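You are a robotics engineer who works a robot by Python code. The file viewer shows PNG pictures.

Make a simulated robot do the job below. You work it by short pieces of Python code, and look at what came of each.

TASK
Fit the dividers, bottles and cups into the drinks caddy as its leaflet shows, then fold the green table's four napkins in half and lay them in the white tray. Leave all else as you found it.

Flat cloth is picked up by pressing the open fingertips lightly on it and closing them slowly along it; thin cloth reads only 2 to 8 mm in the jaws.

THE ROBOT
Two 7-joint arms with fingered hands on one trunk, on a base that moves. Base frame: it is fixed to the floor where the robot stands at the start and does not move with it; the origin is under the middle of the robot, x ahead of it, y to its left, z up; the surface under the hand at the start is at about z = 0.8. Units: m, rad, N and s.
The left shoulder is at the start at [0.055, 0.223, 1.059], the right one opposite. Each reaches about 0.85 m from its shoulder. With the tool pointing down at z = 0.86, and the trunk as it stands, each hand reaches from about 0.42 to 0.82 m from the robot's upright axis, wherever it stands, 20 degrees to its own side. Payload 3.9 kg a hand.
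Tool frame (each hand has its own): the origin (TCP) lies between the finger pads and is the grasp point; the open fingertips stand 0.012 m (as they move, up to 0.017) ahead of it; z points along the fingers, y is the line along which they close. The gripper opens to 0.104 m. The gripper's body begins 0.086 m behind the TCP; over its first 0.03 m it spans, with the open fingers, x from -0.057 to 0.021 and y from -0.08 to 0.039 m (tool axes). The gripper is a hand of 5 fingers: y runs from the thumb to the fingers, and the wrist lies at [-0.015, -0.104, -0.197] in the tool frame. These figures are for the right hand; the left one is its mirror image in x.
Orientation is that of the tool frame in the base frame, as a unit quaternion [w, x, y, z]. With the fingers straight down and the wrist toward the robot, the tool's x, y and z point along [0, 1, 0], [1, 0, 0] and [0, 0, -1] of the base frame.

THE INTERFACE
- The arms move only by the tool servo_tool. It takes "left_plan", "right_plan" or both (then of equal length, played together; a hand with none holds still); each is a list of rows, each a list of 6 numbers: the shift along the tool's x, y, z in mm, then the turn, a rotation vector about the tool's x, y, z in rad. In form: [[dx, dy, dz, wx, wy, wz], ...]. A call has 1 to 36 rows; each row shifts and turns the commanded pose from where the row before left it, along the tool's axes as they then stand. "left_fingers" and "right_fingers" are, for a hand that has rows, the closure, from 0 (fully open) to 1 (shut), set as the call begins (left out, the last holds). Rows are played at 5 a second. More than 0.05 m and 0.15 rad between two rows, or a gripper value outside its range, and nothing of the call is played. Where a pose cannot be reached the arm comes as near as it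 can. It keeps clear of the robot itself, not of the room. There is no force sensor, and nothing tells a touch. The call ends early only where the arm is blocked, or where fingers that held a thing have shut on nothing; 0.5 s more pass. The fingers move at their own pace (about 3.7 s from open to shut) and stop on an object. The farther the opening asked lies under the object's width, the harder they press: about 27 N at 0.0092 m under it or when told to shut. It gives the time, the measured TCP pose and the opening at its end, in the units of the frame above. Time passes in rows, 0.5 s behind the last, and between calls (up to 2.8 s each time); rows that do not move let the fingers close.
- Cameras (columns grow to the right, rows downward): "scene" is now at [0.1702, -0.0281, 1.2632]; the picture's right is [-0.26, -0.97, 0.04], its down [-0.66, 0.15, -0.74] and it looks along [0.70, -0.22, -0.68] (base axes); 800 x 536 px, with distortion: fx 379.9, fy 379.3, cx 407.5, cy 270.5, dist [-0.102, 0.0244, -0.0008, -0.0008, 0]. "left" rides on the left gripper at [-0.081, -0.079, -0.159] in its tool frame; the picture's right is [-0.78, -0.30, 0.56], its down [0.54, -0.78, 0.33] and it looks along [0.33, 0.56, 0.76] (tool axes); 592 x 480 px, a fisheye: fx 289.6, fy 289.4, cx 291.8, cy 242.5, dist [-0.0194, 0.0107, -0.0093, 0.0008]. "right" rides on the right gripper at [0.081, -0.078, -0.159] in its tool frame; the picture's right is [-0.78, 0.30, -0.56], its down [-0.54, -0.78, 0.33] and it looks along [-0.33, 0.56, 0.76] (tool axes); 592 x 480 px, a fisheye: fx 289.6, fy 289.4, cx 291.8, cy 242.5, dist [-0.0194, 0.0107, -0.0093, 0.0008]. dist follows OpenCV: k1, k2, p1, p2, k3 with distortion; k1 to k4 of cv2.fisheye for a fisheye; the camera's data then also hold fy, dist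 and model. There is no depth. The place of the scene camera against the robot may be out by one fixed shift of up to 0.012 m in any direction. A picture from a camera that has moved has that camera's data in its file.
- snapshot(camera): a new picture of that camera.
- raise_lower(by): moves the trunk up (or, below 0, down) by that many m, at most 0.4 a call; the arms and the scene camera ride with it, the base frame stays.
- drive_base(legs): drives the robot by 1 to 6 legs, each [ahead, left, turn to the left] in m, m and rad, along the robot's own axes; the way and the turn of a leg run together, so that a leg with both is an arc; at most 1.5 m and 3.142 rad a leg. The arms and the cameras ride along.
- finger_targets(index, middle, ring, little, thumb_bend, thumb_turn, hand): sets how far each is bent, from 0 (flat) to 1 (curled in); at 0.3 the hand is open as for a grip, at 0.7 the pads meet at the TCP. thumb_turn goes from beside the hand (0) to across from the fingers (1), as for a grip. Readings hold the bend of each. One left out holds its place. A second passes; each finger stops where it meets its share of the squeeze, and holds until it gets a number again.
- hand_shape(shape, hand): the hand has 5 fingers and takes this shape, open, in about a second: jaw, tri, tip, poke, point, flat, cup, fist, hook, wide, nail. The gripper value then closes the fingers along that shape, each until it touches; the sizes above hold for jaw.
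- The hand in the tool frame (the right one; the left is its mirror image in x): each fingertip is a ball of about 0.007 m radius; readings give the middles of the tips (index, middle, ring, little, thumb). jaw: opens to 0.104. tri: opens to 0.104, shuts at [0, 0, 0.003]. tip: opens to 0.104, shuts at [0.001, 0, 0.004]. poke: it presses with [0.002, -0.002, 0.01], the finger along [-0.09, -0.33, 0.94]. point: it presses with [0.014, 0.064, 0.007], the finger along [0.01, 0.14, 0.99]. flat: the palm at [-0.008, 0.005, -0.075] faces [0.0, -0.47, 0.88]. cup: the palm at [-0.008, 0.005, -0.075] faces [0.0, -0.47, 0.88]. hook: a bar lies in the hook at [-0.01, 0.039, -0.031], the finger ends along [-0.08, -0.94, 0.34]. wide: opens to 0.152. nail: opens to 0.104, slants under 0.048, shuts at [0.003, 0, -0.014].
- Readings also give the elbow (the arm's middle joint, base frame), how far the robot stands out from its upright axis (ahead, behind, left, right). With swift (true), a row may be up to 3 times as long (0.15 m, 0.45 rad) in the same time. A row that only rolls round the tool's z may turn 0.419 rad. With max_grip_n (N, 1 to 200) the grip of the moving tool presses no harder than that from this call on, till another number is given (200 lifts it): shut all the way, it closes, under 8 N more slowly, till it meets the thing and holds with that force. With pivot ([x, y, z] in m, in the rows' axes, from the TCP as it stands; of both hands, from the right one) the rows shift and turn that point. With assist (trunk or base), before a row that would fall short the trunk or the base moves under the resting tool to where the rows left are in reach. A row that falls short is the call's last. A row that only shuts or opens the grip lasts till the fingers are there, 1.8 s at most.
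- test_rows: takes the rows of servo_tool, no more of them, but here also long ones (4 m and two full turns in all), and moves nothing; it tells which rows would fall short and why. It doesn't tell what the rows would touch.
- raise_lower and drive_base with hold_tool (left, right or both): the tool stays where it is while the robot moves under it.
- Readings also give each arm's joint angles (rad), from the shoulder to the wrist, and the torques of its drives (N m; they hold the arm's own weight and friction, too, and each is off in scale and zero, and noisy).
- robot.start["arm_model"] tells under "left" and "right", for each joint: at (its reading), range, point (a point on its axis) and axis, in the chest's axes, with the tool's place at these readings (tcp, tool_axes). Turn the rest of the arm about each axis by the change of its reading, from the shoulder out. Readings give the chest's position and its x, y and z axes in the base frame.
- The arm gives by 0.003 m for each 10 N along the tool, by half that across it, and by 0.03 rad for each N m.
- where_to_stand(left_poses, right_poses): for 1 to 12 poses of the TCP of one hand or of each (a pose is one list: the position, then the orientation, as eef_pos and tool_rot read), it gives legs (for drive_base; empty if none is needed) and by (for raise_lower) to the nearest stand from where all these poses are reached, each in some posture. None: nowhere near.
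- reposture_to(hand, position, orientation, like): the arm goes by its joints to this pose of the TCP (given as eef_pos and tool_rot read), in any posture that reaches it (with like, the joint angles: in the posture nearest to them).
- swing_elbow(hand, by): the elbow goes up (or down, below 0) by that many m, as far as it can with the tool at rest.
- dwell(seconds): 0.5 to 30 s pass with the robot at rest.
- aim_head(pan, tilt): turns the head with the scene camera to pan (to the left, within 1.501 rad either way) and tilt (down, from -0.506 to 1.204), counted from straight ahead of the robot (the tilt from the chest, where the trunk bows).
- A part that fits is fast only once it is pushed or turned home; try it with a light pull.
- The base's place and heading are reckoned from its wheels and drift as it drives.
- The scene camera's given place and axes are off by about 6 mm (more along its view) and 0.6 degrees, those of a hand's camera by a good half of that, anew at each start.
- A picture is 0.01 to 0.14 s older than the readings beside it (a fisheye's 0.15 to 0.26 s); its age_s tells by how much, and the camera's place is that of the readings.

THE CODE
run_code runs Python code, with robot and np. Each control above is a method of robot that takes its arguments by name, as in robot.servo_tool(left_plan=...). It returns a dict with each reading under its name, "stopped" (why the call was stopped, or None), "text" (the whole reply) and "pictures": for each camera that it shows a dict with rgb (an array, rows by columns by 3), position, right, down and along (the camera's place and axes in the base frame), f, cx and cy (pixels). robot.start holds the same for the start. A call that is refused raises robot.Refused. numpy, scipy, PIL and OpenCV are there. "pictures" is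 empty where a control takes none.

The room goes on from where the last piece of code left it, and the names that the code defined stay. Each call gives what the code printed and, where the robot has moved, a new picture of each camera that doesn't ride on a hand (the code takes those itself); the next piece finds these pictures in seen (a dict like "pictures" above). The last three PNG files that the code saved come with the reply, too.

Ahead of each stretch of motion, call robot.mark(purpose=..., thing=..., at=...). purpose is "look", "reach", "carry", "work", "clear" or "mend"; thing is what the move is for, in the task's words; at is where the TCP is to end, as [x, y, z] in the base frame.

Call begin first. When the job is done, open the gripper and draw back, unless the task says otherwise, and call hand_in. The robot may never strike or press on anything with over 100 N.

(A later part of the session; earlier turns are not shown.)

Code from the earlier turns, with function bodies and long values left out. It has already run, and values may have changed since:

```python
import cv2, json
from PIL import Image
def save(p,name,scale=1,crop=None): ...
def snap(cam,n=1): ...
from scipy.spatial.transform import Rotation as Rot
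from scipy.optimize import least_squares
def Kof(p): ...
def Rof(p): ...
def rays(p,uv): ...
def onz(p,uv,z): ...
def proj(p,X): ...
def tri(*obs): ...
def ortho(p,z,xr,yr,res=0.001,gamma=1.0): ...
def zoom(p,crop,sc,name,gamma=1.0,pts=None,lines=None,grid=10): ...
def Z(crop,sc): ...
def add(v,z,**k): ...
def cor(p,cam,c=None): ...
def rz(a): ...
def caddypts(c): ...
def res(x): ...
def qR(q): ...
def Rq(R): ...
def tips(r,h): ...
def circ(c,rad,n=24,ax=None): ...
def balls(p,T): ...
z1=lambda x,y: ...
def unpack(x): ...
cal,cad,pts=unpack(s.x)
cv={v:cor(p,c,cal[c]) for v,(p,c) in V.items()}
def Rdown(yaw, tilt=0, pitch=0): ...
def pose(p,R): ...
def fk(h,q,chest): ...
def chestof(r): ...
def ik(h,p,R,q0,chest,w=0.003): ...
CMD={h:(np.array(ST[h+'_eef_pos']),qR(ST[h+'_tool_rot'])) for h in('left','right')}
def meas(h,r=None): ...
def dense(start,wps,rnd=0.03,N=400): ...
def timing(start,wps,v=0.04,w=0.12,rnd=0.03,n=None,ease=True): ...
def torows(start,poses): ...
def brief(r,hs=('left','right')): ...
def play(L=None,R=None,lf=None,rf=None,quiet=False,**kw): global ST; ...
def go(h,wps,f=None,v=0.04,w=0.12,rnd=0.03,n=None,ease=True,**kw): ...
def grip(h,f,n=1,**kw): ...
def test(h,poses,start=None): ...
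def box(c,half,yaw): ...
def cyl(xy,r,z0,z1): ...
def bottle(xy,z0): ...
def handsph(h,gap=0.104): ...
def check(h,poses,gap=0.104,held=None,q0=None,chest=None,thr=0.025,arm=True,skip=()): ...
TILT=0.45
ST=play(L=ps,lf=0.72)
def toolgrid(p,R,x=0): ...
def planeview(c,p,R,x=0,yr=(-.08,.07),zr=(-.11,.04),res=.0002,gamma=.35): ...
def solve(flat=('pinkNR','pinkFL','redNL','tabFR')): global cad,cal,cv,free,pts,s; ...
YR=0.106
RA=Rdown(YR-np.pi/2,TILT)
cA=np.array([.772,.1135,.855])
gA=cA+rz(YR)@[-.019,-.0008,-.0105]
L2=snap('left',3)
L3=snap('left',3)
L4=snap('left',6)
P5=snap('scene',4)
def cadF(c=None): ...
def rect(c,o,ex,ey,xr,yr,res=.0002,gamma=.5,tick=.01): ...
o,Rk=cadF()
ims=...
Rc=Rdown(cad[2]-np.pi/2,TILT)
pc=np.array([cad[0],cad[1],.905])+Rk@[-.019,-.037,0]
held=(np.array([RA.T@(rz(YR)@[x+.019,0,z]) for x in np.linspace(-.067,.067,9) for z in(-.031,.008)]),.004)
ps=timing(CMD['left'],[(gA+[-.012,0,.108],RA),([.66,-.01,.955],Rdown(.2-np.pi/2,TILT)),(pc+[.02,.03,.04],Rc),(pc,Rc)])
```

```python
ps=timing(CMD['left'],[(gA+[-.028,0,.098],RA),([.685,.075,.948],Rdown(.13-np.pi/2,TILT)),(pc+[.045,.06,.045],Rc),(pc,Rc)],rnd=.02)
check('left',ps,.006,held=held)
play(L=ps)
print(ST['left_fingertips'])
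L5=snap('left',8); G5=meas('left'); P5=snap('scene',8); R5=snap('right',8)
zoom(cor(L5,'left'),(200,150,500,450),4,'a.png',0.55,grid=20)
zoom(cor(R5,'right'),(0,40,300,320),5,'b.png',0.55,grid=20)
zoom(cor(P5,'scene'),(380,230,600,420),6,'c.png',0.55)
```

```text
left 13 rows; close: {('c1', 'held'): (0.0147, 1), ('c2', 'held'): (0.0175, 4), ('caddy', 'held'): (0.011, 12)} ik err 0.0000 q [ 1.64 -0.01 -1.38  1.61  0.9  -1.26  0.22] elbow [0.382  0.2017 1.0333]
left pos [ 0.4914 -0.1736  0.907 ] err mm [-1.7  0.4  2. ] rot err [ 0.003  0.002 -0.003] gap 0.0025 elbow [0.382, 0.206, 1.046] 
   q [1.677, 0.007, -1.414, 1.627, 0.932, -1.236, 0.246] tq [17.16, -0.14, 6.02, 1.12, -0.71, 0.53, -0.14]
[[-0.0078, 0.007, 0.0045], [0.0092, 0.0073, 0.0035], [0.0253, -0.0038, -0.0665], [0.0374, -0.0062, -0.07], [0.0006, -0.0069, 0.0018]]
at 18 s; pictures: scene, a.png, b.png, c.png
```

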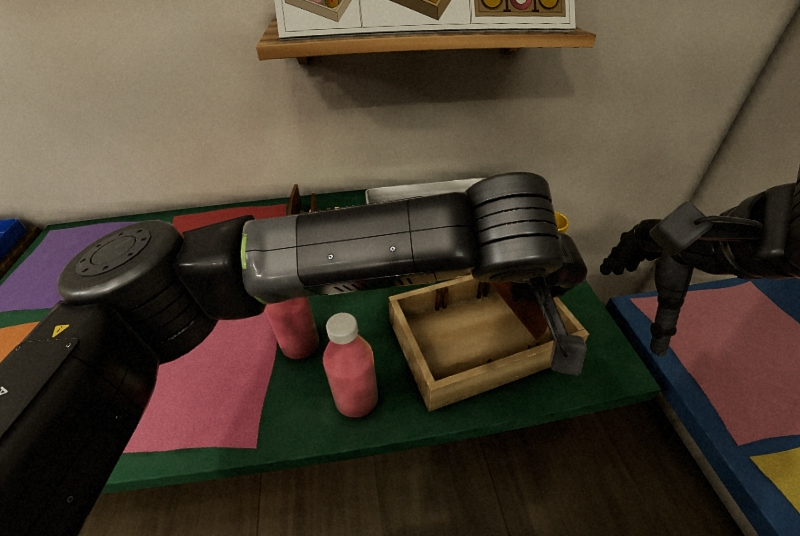

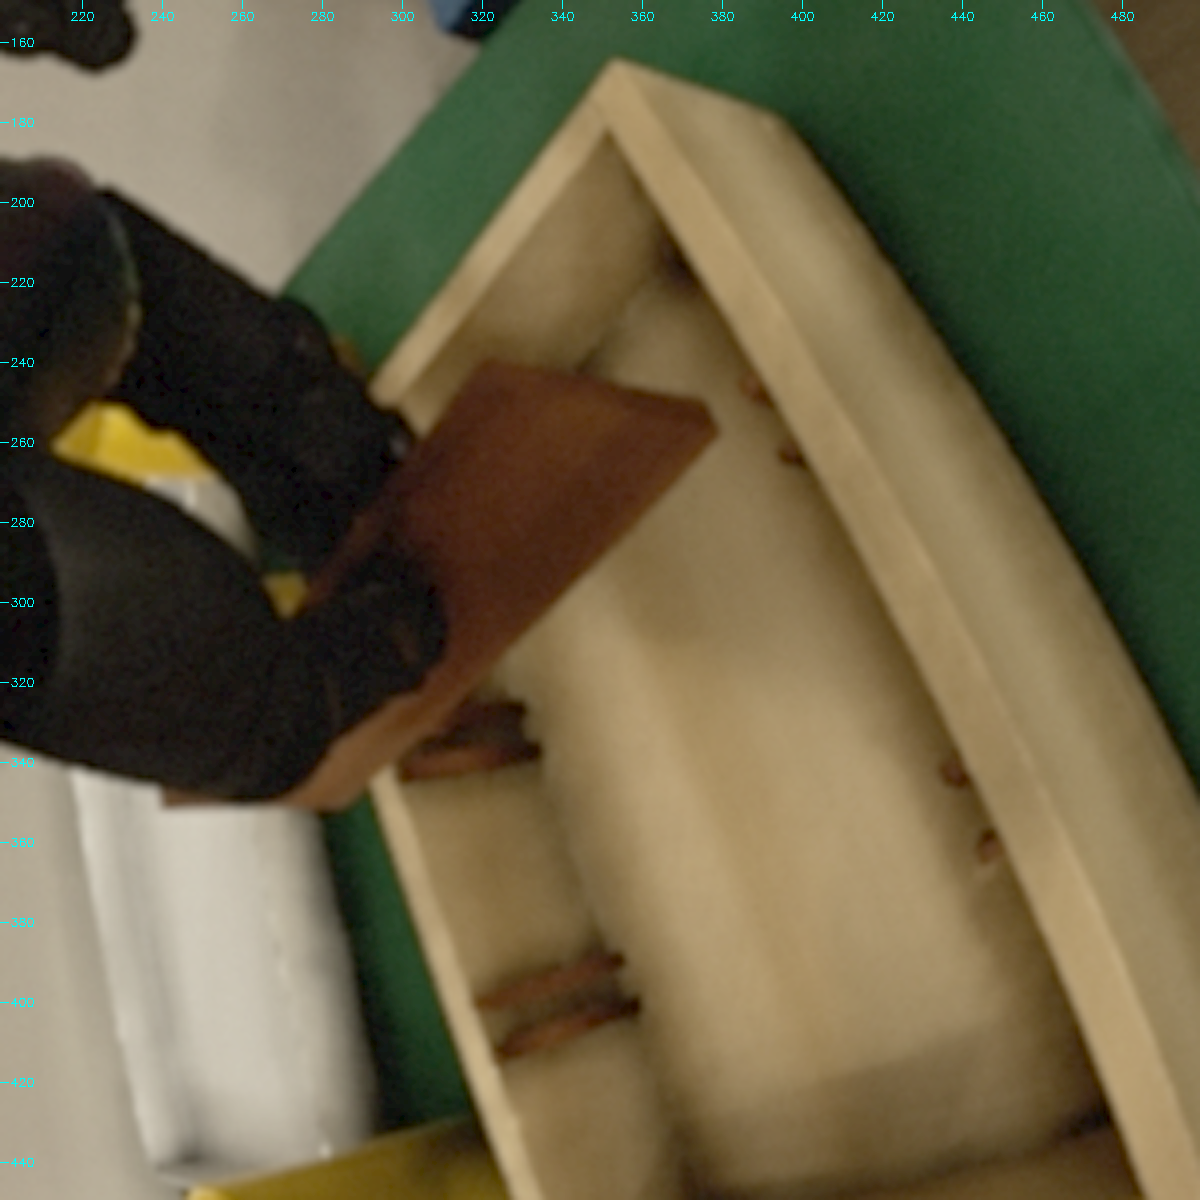

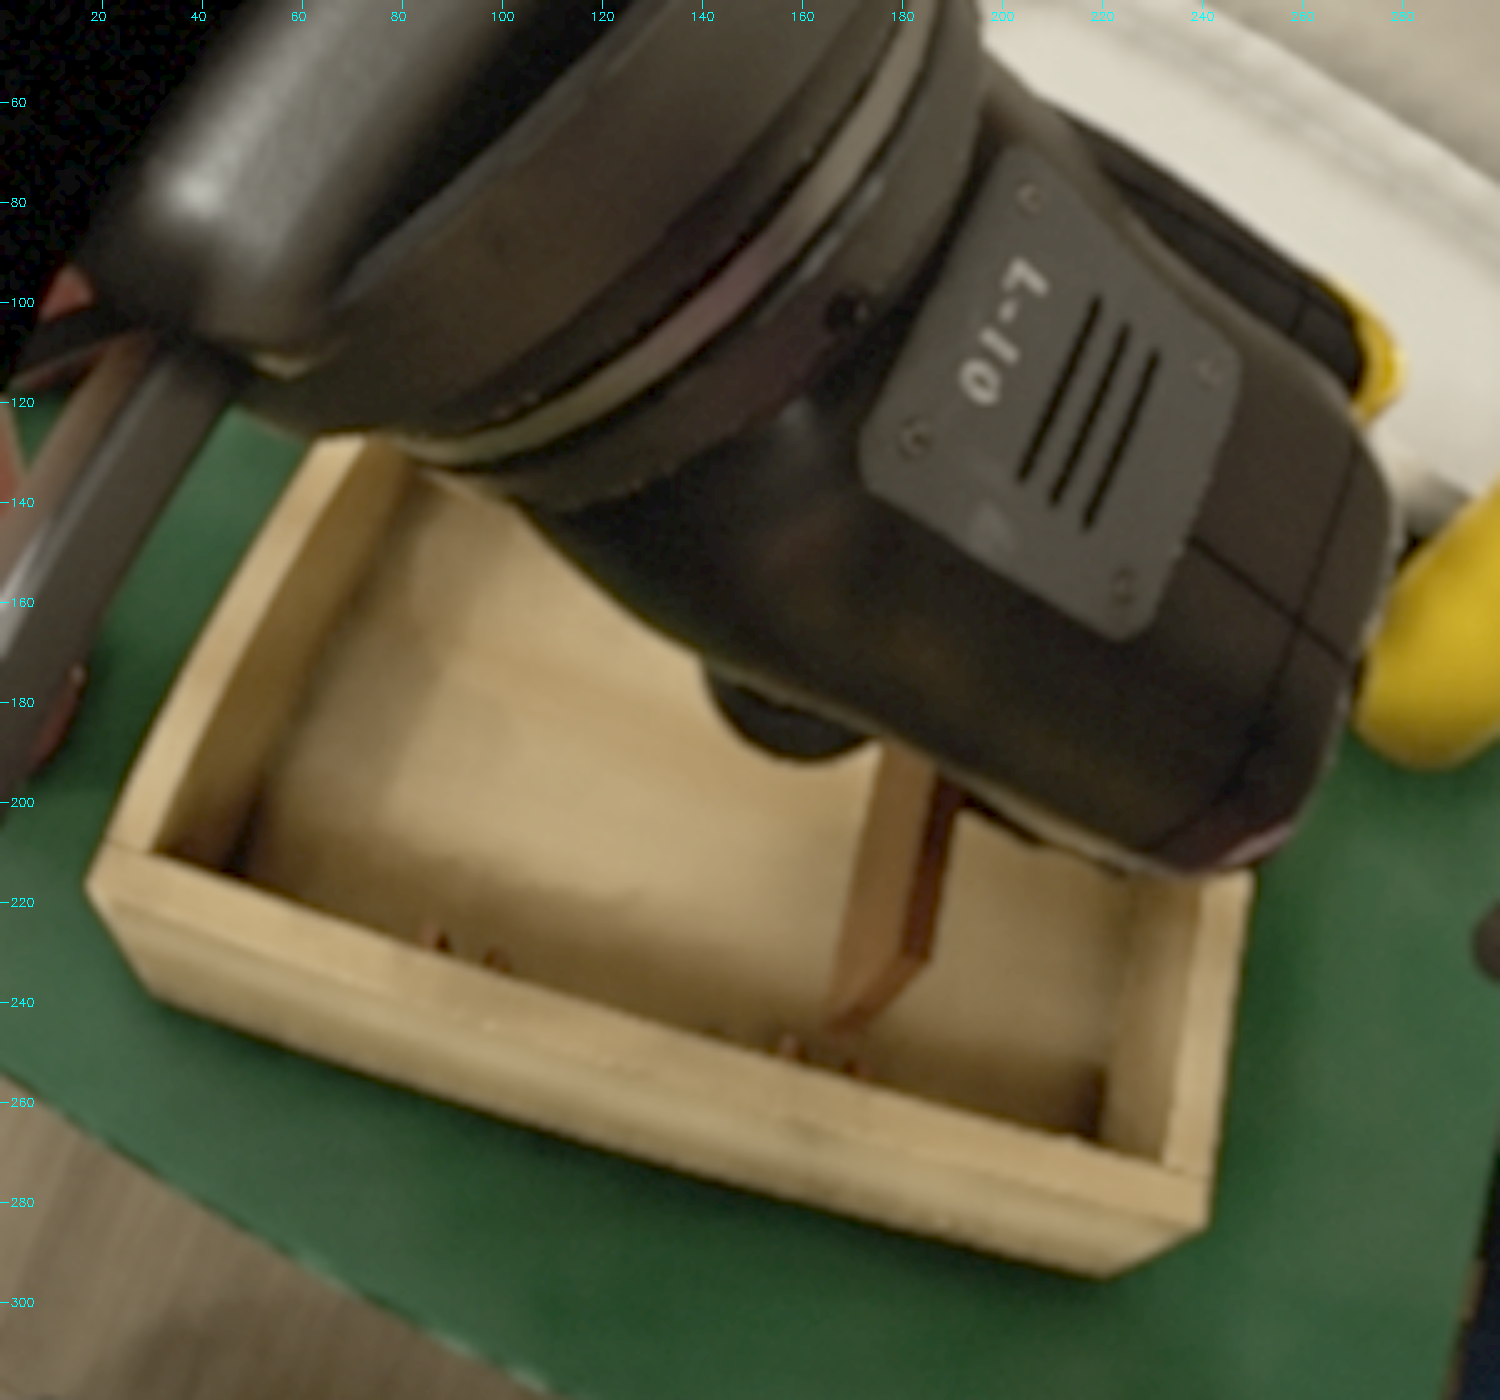

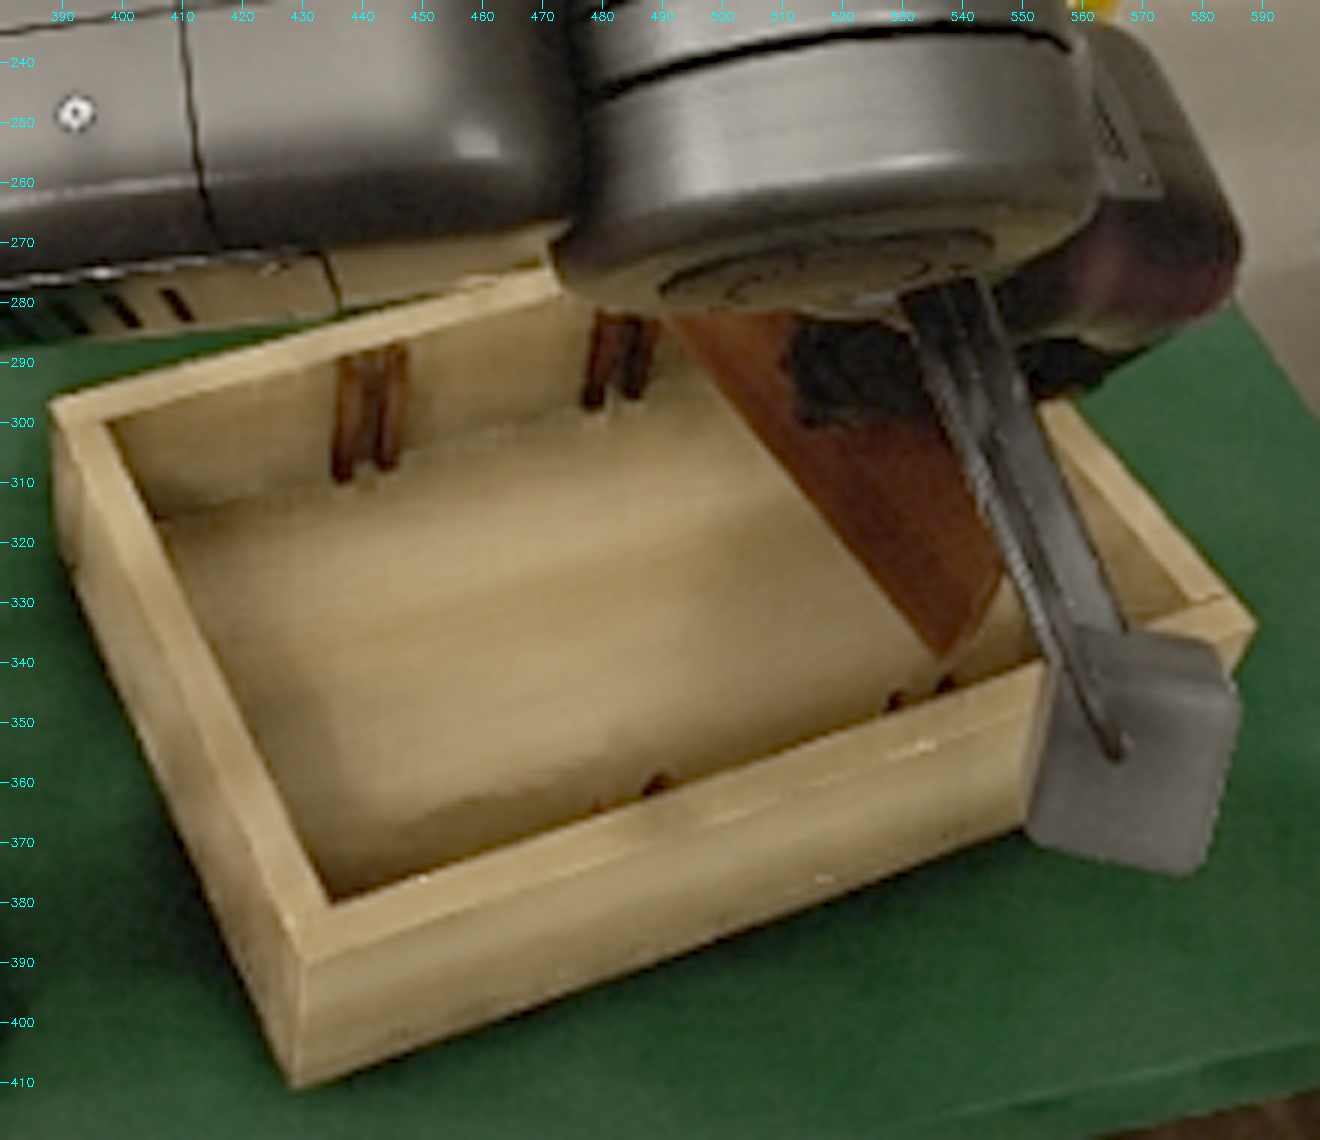

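```python
from scipy.ndimage import map_coordinates, gaussian_filter
def edgepts(c,A,B,n=12,rng=3.0,minq=2.0):
    im=c['rgb'].astype(float); out=[]
    for t in np.linspace(0,1,n):
        X=A+(B-A)*t; u=proj(c,[X,X+(B-A)*1e-3]); d=u[1]-u[0]; d/=np.linalg.norm(d); nr=np.array([-d[1],d[0]])
        if not(5<u[0,0]<im.shape[1]-5 and 5<u[0,1]<im.shape[0]-5): continue
        ss=np.arange(-rng-1,rng+1.01,.25); pr=0
        for k in(-1.5,-.5,.5,1.5):
            q=u[0]+ss[:,None]*nr+k*d
            pr=pr+np.array([map_coordinates(im[...,j],[q[:,1],q[:,0]],order=1) for j in range(3)]).T/4
        g=np.linalg.norm(pr[4:]-pr[:-4],axis=1); s2=ss[2:-2]; g=np.convolve(g,[.25,.5,.25],'same'); j=np.argmax(g)
        if j<=1 or j>=len(g)-2 or g[j]<minq: continue
        dl=.5*(g[j-1]-g[j+1])/(g[j-1]-2*g[j]+g[j+1]-1e-9)
        out.append((t,u[0]+(s2[j]+dl*.25)*nr,nr))
    return out
def efit(x0,sig,model,iters=(4,3,2),pts_fn=None,verbose=True):
    # model(x)-> list of (cam,A,B,n)
    x=np.array(x0,float); x0=x.copy(); sig=np.array(sig,float)
    for rng in iters:
        E=[edgepts(c,A,B,n,rng) for c,A,B,n in model(x)]
        def f(z):
            xx=x0+z*sig; r=[]
            for (c,A,B,n),e in zip(model(xx),E):
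                if e:
                    u=proj(c,[A+(B-A)*t for t,_,_ in e]); r+=list(np.sum((u-np.array([k[1] for k in e]))*np.array([k[2] for k in e]),1)/.4)
            if pts_fn: r+=list(pts_fn(xx))
            r=np.array(r); r=np.sign(r)*np.sqrt(2*np.log1p(r*r/2))
            return np.r_[r,z]
        so=least_squares(f,(x-x0)/sig); x=x0+so.x*sig
    sd=np.sqrt(np.diag(np.linalg.inv(so.jac.T@so.jac)))*sig
    if verbose: print('n',len(so.fun)-len(x),'rms',np.sqrt(np.mean(so.fun[:-len(x)]**2)).round(2))
    return x,sd
def sub(A,B,a,b): return A+(B-A)*a,A+(B-A)*b
def cadedges(c,spec,cd=None):
    P=caddypts(cad if cd is None else cd); out=[]
    for a,b,t0,t1,n in spec: out.append((c,*sub(P[a],P[b],t0,t1),n))
    return out
def divc(d,l=.140,h=.044,t=.006):
    R=rz(d[3])@Rot.from_rotvec([d[4],d[5],0]).as_matrix()
    return {a+b+c:d[:3]+R@[sx*l/2,sy*t/2,sz*h/2] for a,sx in(('n',-1),('f',1)) for b,sz in(('t',1),('b',-1)) for c,sy in(('l',1),('r',-1))}
def boxlines(D): return [[D['nt'+k],D['ft'+k],D['fb'+k],D['nb'+k],D['nt'+k]] for k in'lr']
def cadlines(cd=None):
    P=caddypts(cad if cd is None else cd); L=[[P[k+n] for n in('FL','FR','NR','NL','FL')] for k in'oi']; return L
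def adj(c,x): return cor(c,None,np.array(x))
base={'L':cor(L5,'left'),'R':cor(R5,'right'),'P':cor(P5,'scene')}
specs={'L':[('oNR','oNL',.03,.75,16),('iNR','iNL',.03,.75,16),('oNR','oFR',.05,.5,8),('iNR','iFR',.05,.45,8),('bNR','bNL',.05,.6,8),('oFR','oFL',.4,.8,8),('iFR','iFL',.4,.8,8)],
'R':[('oNR','oNL',.03,.97,16),('iNR','iNL',.03,.97,16),('oNR','oFR',.03,.4,6),('iNR','iFR',.03,.4,6),('oNL','oFL',.03,.65,8),('iNL','iFL',.03,.65,8),('bNR','bNL',.05,.95,8)],
'P':[('iNR','iNL',.25,.97,16),('oNL','oFL',.03,.97,12),('iNL','iFL',.03,.97,12),('oFL','oFR',.03,.5,8),('iFL','iFR',.03,.5,8),('bNR','bNL',.25,.95,8),('oNR','oFR',.03,.4,6)]}
SIGC=[.0007,.0007,.0007,.003,.003,.003]
def mcad(x):
    out=[]
    for i,k in enumerate('LRP'): out+=cadedges(adj(base[k],x[8+6*i:14+6*i]),specs[k],x[:8])
    return out
x,sd=efit(np.r_[cad,np.zeros(18)],np.r_[.002,.002,.004,.002,.001,.001,.001,.0005,SIGC,np.array(SIGC)*2,np.array(SIGC)*3],mcad)
print(x[:8],'\n',sd[:8],'\n',x[8:].reshape(3,6)); cad5=x[:8]
c5={k:adj(base[k],x[8+6*i:14+6*i]) for i,k in enumerate('LRP')}
zL=Z((200,150),4);zR=Z((0,40),5);zP=Z((380,230),6)
dobs=[('L','ntr',zL(483,360)),('L','nbr',zL(703,401)),('L','nbl',zL(720,431)),('L','ftl',zL(162,806)),('L','fbl',zL(340,810)),('R','ntl',zR(903,955)),('R','ntr',zR(932,963)),('R','nbl',zR(826,1028)),('R','nbr',zR(852,1034)),('P','nbl',zP(943,660))]
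def dpts(x): D=divc(x[:6],*x[6:9]); return np.concatenate([(proj(c5[k],D[n])[0]-u)/.7 for k,n,u in dobs])
def mdiv(x):
    D=divc(x[:6],*x[6:9]); e=lambda k,a,b,t0,t1,n:(c5[k],*sub(D[a],D[b],t0,t1),n)
    return [e('L','nbl','fbl',.03,.45,8),e('L','nbl','fbl',.85,.97,3),e('L','ntr','nbr',.1,.9,6),e('L','ntr','ftr',.02,.15,4),e('L','ftl','fbl',.1,.9,5),e('P','nbl','fbl',.03,.85,12),e('R','nbl','fbl',.03,.4,6),e('R','ntr','ftr',.03,.2,4),e('R','ntr','nbr',.1,.9,4)]
d0=np.r_[G5[0]+Rk@[.019,0,-.014],cad[2],0,0,.14,.044,.006]
so=least_squares(lambda x:np.r_[dpts(x),(x-d0)/[.005,.005,.005,.05,.1,.05,.002,.001,.0005]],d0)
d,sd=efit(so.x,[.003,.003,.003,.03,.05,.03,.002,.001,.0005],mdiv,(2.5,2),dpts)
print(d,sd,dpts(d)*.7)
o,Rk=cadF(cad5); D=divc(d[:6],*d[6:9])
for k in('nb','fb','nt','ft'): print(k,Rk.T@((D[k+'l']+D[k+'r'])/2-o)*1000)
zoom(c5['L'],(220,150,480,420),5,'a.png',0.55,grid=20,lines=boxlines(D)+cadlines(cad5))
```

```text
n 204 rms 0.47
[ 0.4992 -0.1328  0.3057  0.8009  0.0551  0.1625  0.2369  0.0102] 
 [0.0009 0.0009 0.0023 0.0011 0.0004 0.0006 0.0007 0.0001] 
 [[-0.0002 -0.0001  0.      0.     -0.0009  0.0008]
 [-0.0004  0.0006  0.0003  0.0003 -0.0005 -0.0016]
 [-0.0009 -0.0013  0.0005 -0.0049  0.0013 -0.0021]]
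n 70 rms 0.98
[ 0.5088 -0.1654  0.8952  0.3648  0.1067 -0.0113  0.1383  0.0452  0.0058] [0.0008 0.0001 0.0004 0.0044 0.0074 0.0066 0.0014 0.0004 0.0003] [-0.0572 -1.0304  2.1028  0.2026  1.49   -0.4806 -0.2565  0.5509  0.8313 -0.9329 -0.5557 -1.2458  0.5412 -0.7636 -1.4218  1.1922 -0.6911  1.632  -1.4765
 -0.7065]
nb [-69.6366 -35.6292  71.0331]
fb [ 68.4544 -27.5524  72.5926]
nt [-69.8615 -40.467  116.0007]
ft [ 68.2295 -32.3902 117.5602]
at 18 s; pictures: a.png
```

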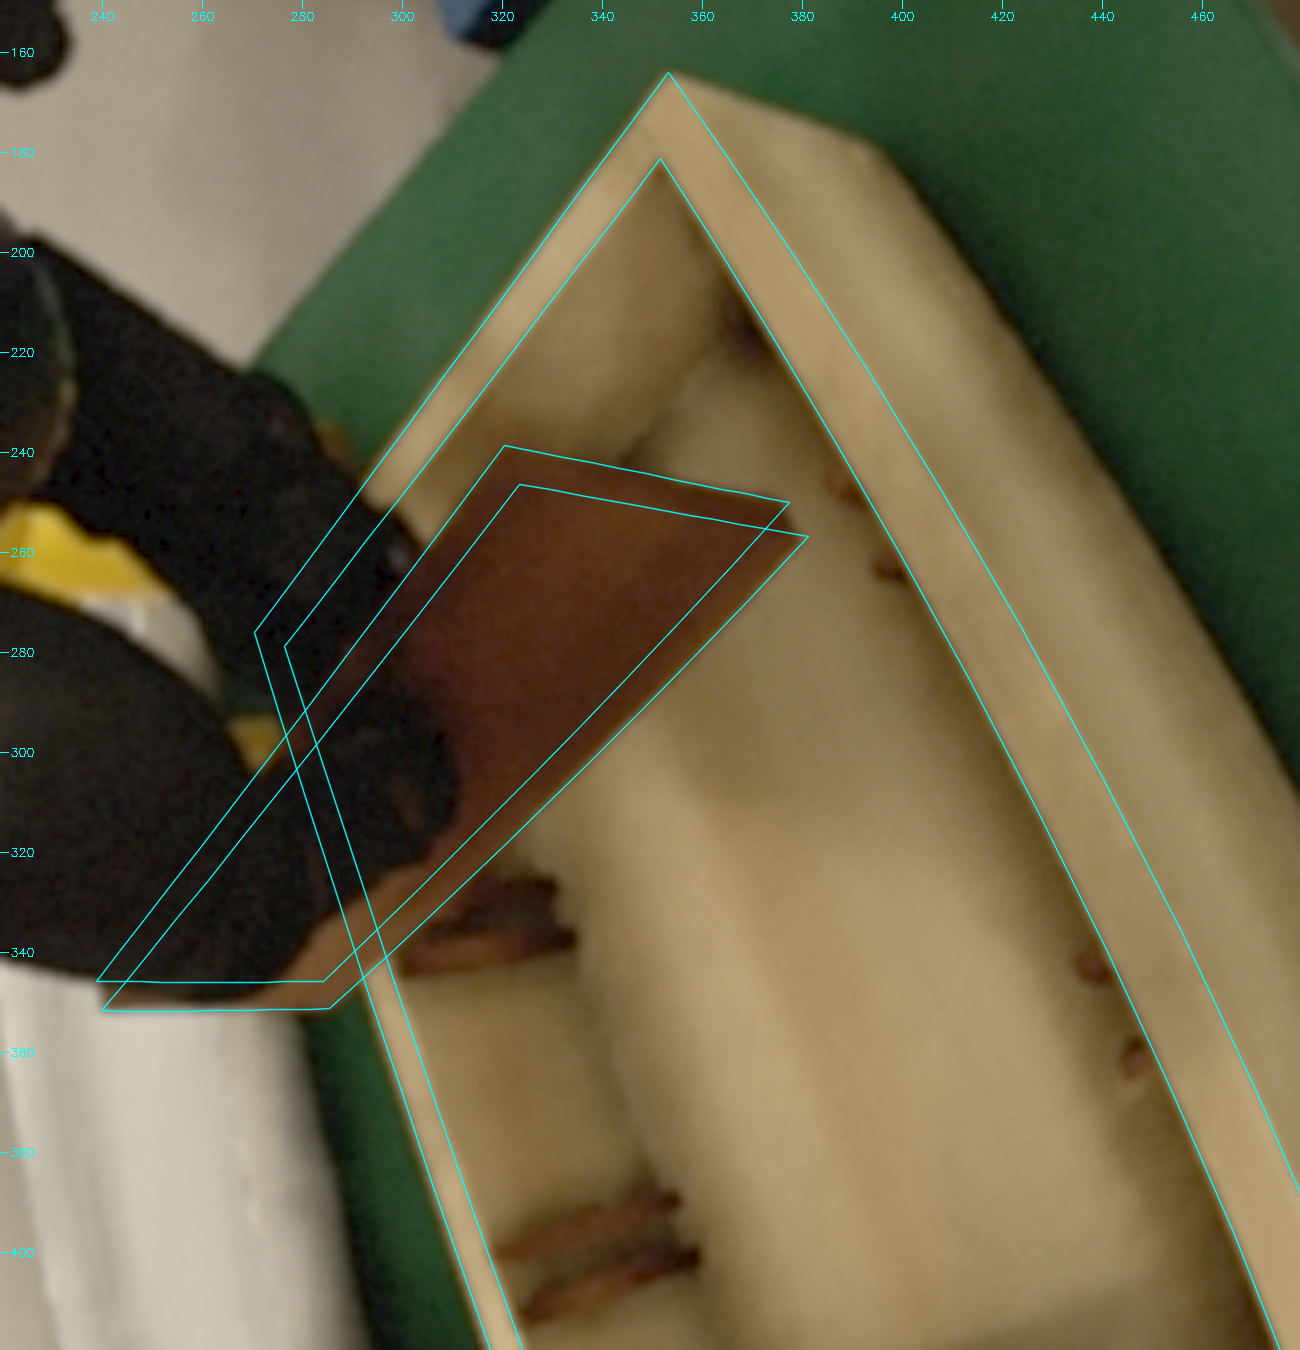

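```python
def dR(d): return rz(d[3])@Rot.from_rotvec([d[4],d[5],0]).as_matrix()
def corr(h,G,dpos,dRm,tpos,tRm):
    # move commanded pose by the rigid motion that takes the part to its target
    Q=tRm@dRm.T; p,R=CMD[h]; return tpos+Q@(G[0]-dpos)+(p-G[0]), Q@R
ST=robot.swing_elbow(hand='left',by=0.09); brief(ST,['left'])
tgt=o+Rk@[0,-.037,cad5[4]+.0225+.004]
w=corr('left',G5,d[:3],dR(d),tgt,Rk)
ps=timing(CMD['left'],[w],v=.008,w=.05)
check('left',ps+[(w[0]-[0,0,.05],w[1])],.006)
play(L=ps)
L6=snap('left',8); G6=meas('left'); P6=snap('scene',8); R6=snap('right',8)
zoom(cor(L6,'left'),(220,150,480,420),5,'a.png',0.55,grid=20)
zoom(cor(R6,'right'),(100,140,260,300),7,'b.png',0.55,grid=20)
zoom(cor(P6,'scene'),(440,250,600,380),8,'c.png',0.55)
```

```text
left pos [ 0.4918 -0.1733  0.9079] err mm [-1.3  0.7  2.9] rot err [ 0.001 -0.001 -0.004] gap 0.0025 elbow [0.374, 0.207, 1.132] 
   q [1.96, 0.01, -1.707, 1.627, 1.122, -0.974, 0.421] tq [16.16, 1.23, 4.94, -1.65, -0.71, 0.46, -0.15]
left 6 rows; close: {('caddy', 'fing'): (-0.0285, 5), ('caddy', 'thumb'): (-0.0272, 5)} ik err 0.0000 q [ 1.78  0.07 -1.77  1.68  0.84 -0.83  0.52] elbow [0.3825 0.2251 1.0741]
left pos [ 0.4923 -0.1737  0.8952] err mm [-1.6  0.6  2.6] rot err [-0.  0. -0.] gap 0.0025 elbow [0.379, 0.231, 1.109] 
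   q [1.888, 0.086, -1.709, 1.702, 0.976, -0.866, 0.469] tq [16.39, 0.79, 5.51, -1.02, -0.85, 0.4, -0.1]
at 21 s; pictures: scene, a.png, b.png, c.png
```

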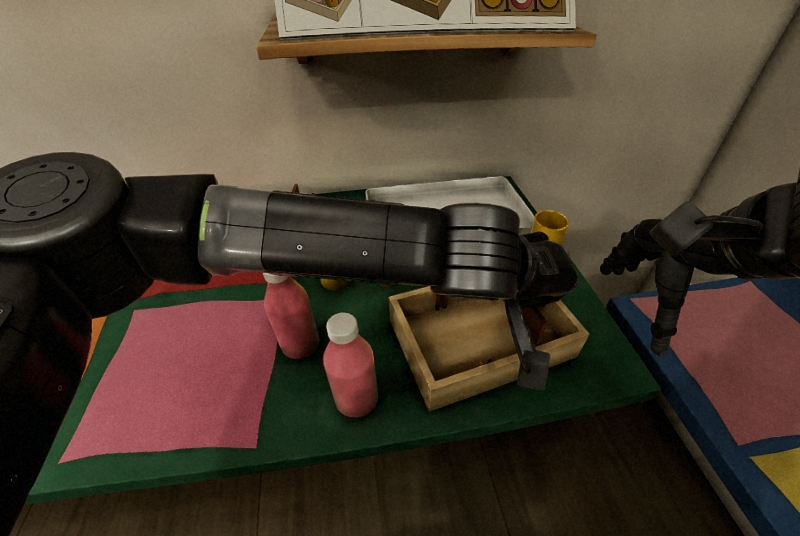

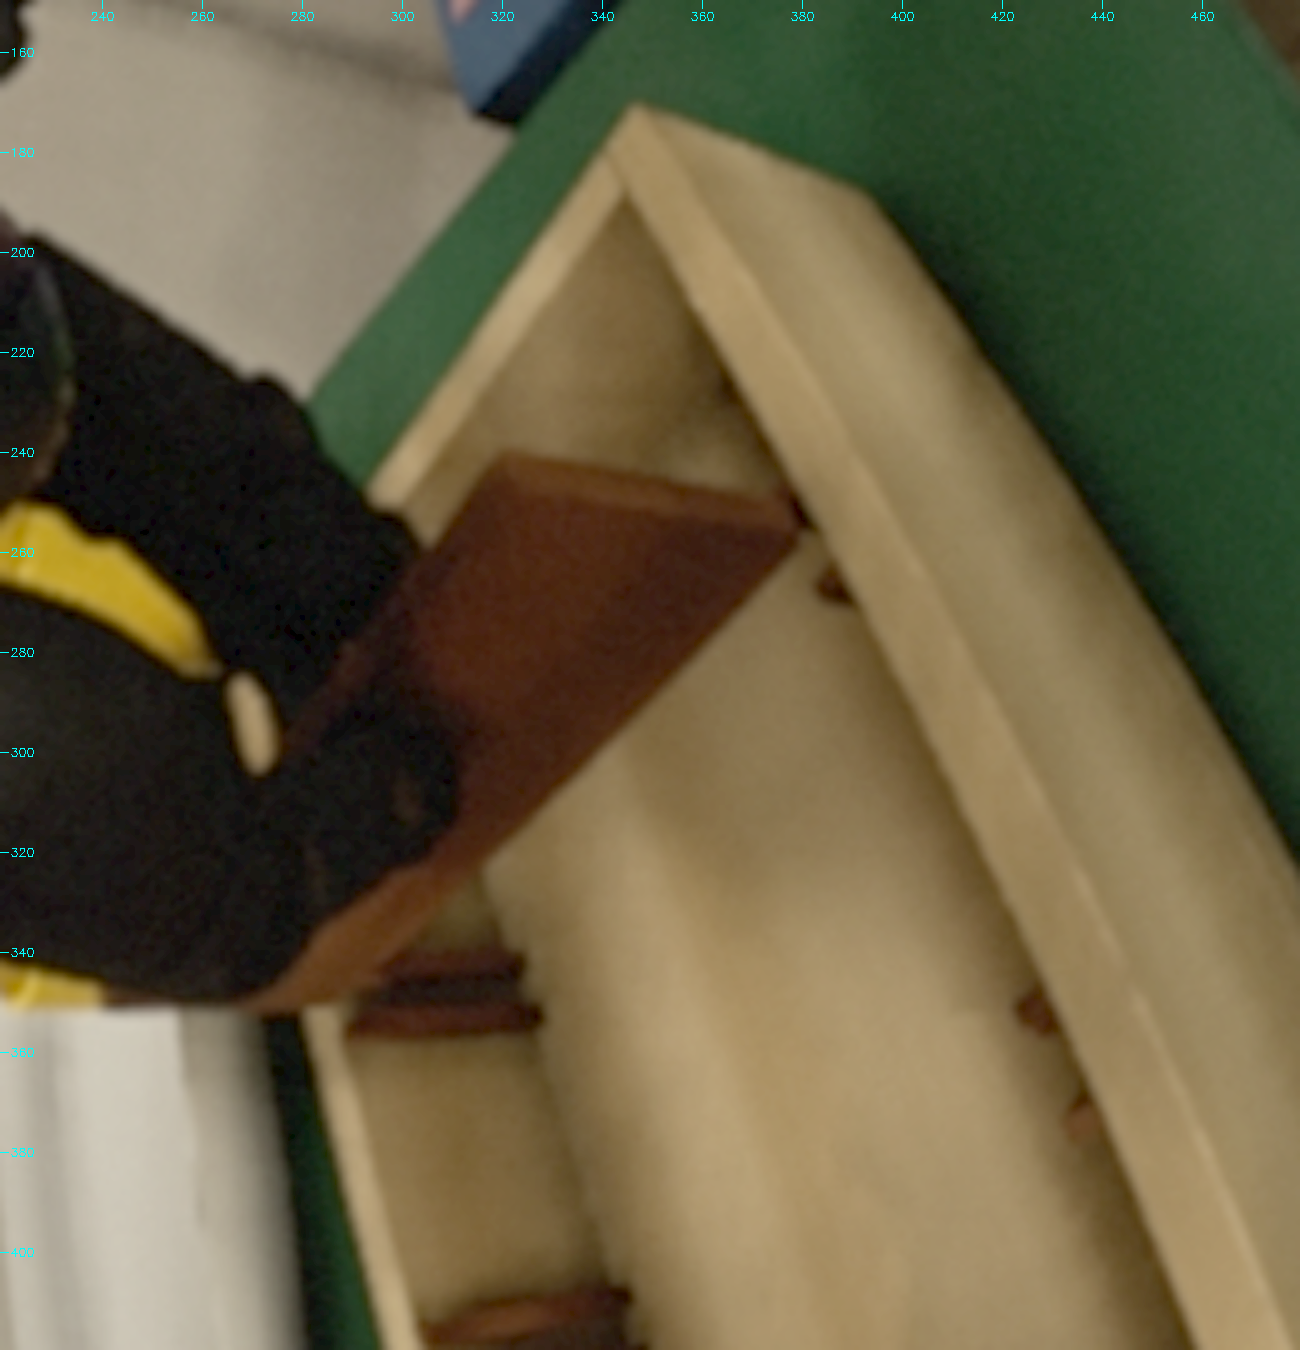

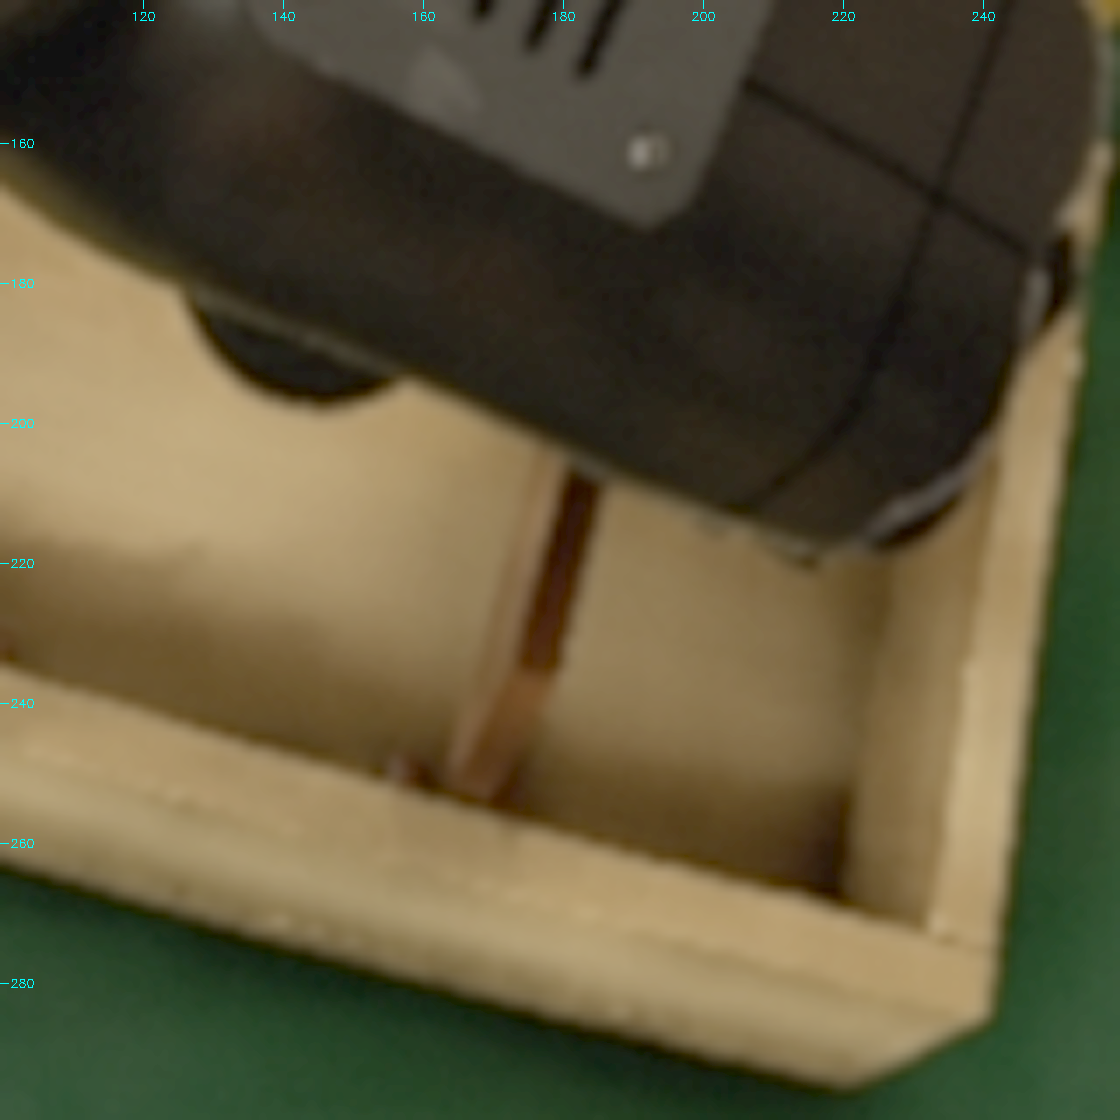

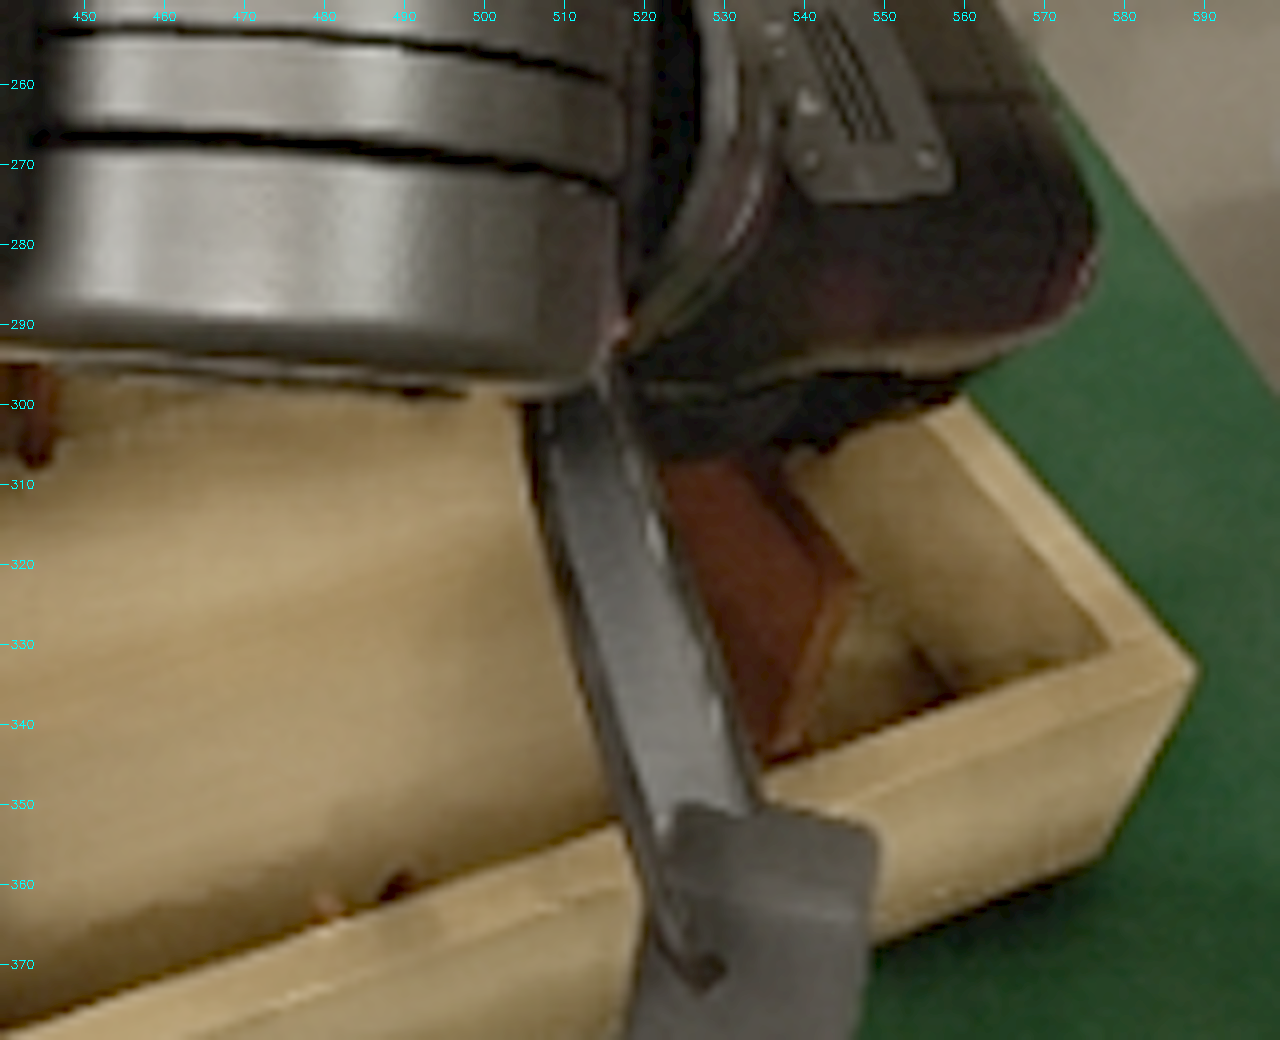

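```python
def fitcams(base,specs,cd0,sigc=(.001,.001,.003,.0005,.0003,.0003,.0003,.0002)):
    ks=list(base); mul={'L':1,'R':2,'P':3}
    def m(x):
        out=[]
        for i,k in enumerate(ks): out+=cadedges(adj(base[k],x[8+6*i:14+6*i]),specs[k],x[:8])
        return out
    x,sd=efit(np.r_[cd0,np.zeros(6*len(ks))],np.r_[sigc,np.concatenate([np.array(SIGC)*mul[k] for k in ks])],m)
    print('caddy',x[:8],'\n',x[8:].reshape(-1,6))
    return x[:8],{k:adj(base[k],x[8+6*i:14+6*i]) for i,k in enumerate(ks)}
def fitdiv(cs,dobs,segs,d0,sig=(.003,.003,.003,.03,.05,.03,.002,.001,.0004)):
    def dpts(x): D=divc(x[:6],*x[6:9]); return np.concatenate([(proj(cs[k],D[n])[0]-u)/.7 for k,n,u in dobs]) if dobs else np.zeros(0)
    def m(x):
        D=divc(x[:6],*x[6:9]); return [(cs[k],*sub(D[a],D[b],t0,t1),n) for k,a,b,t0,t1,n in segs]
    so=least_squares(lambda x:np.r_[dpts(x),(x-d0)/np.array(sig)],d0)
    d,sd=efit(so.x,sig,m,(2.5,2),dpts); print(d,'\n',sd,'\n',np.round(dpts(d)*.7,1)); return d
def report(d,cd):
    o,Rk=cadF(cd); D=divc(d[:6],*d[6:9])
    for k in('nb','fb','nt','ft'): print(k,np.round(Rk.T@((D[k+'l']+D[k+'r'])/2-o)*1000,1))
    return D
def carry(d,Ga,Gb):
    Q=Gb[1]@Ga[1].T; Rm=Q@dR(d); yaw=np.arctan2(Rm[1,0],Rm[0,0]); rv=Rot.from_matrix(rz(-yaw)@Rm).as_rotvec()
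    return np.r_[Gb[0]+Q@(d[:3]-Ga[0]),yaw+rv[2],rv[:2],d[6:]]
sp6=dict(specs); sp6['P']=[('iNR','iNL',.45,.97,10),('iNR','iNL',.02,.2,4),('oNL','oFL',.03,.97,12),('iNL','iFL',.03,.97,12),('bNR','bNL',.45,.95,8),('oNR','oFR',.03,.4,6),('iNR','iFR',.03,.4,6)]
cad6,c6=fitcams({'L':cor(L6,'left'),'R':cor(R6,'right'),'P':cor(P6,'scene')},sp6,cad5)
d6p=carry(d,G5,G6); report(d6p,cad6)
zL=Z((220,150),5);zR=Z((100,140),7);zP=Z((440,250),8)
dobs=[('L','ntr',zL(503,453)),('L','nbl',zL(799,537)),('L','ftl',zL(103,1008)),('R','ntl',zR(521,668)),('R','ntr',zR(557,672)),('R','nbl',zR(452,787)),('R','nbr',zR(488,798)),('P','ntr',zP(856,577)),('P','ntl',zP(826,575))]
segs=[('L','nbl','fbl',.03,.45,8),('L','ntr','nbr',.1,.9,6),('L','ntr','ftr',.02,.15,4),('L','ftl','fbl',.1,.9,5),('R','ntl','ftl',.03,.2,4),('R','ntr','ftr',.03,.2,4),('R','ntr','nbr',.1,.7,4),('P','ntr','nbr',.1,.8,4)]
d6=fitdiv(c6,dobs,segs,d6p); D=report(d6,cad6)
def guidelines(cd):
    o,Rk=cadF(cd); w=cd[5]/2-cd[7]; out=[]
    for sx in(1,-1):
        for y in(-.037,.037):
            for dy in(-.006,.006): out.append([o+Rk@[sx*(w-.005),y+dy,cd[4]],o+Rk@[sx*(w-.005),y+dy,.011]])
    return out
zoom(c6['L'],(230,220,450,380),7,'a.png',0.55,grid=20,lines=boxlines(D)+guidelines(cad6))
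zoom(c6['R'],(130,190,210,270),12,'b.png',0.55,grid=20,lines=boxlines(D)+guidelines(cad6)+cadlines(cad6))
```

```text
n 195 rms 0.54
caddy [ 0.4996 -0.1322  0.3054  0.8014  0.0552  0.1625  0.237   0.0102] 
 [[ 0.0009 -0.0004  0.0003  0.0006  0.0012 -0.0001]
 [-0.0005 -0.0002  0.0004 -0.0003 -0.0016 -0.0015]
 [-0.0007 -0.0014  0.0001 -0.0036 -0.0005 -0.0014]]
nb [-69.5 -37.5  59.1]
fb [ 68.8 -37.   59.1]
nt [-69.5 -37.3 104.4]
ft [ 68.8 -36.9 104.4]
n 53 rms 0.72
[ 0.5102 -0.1686  0.881   0.3081 -0.0095  0.0031  0.138   0.0461  0.0056] 
 [0.0007 0.0001 0.0004 0.005  0.0067 0.0059 0.0014 0.0005 0.0002] 
 [-0.3 -1.2  1.9 -0.2 -0.1  0.4 -1.1 -0.5  0.4  0.9 -0.6  0.4 -0.1  0.4  0.3  0.1  0.3  1.7]
nb [-69.9 -38.3  56.8]
fb [ 68.2 -37.9  56.4]
nt [-69.7 -37.9 102.9]
ft [ 68.3 -37.5 102.5]
at 21 s; pictures: a.png, b.png
```

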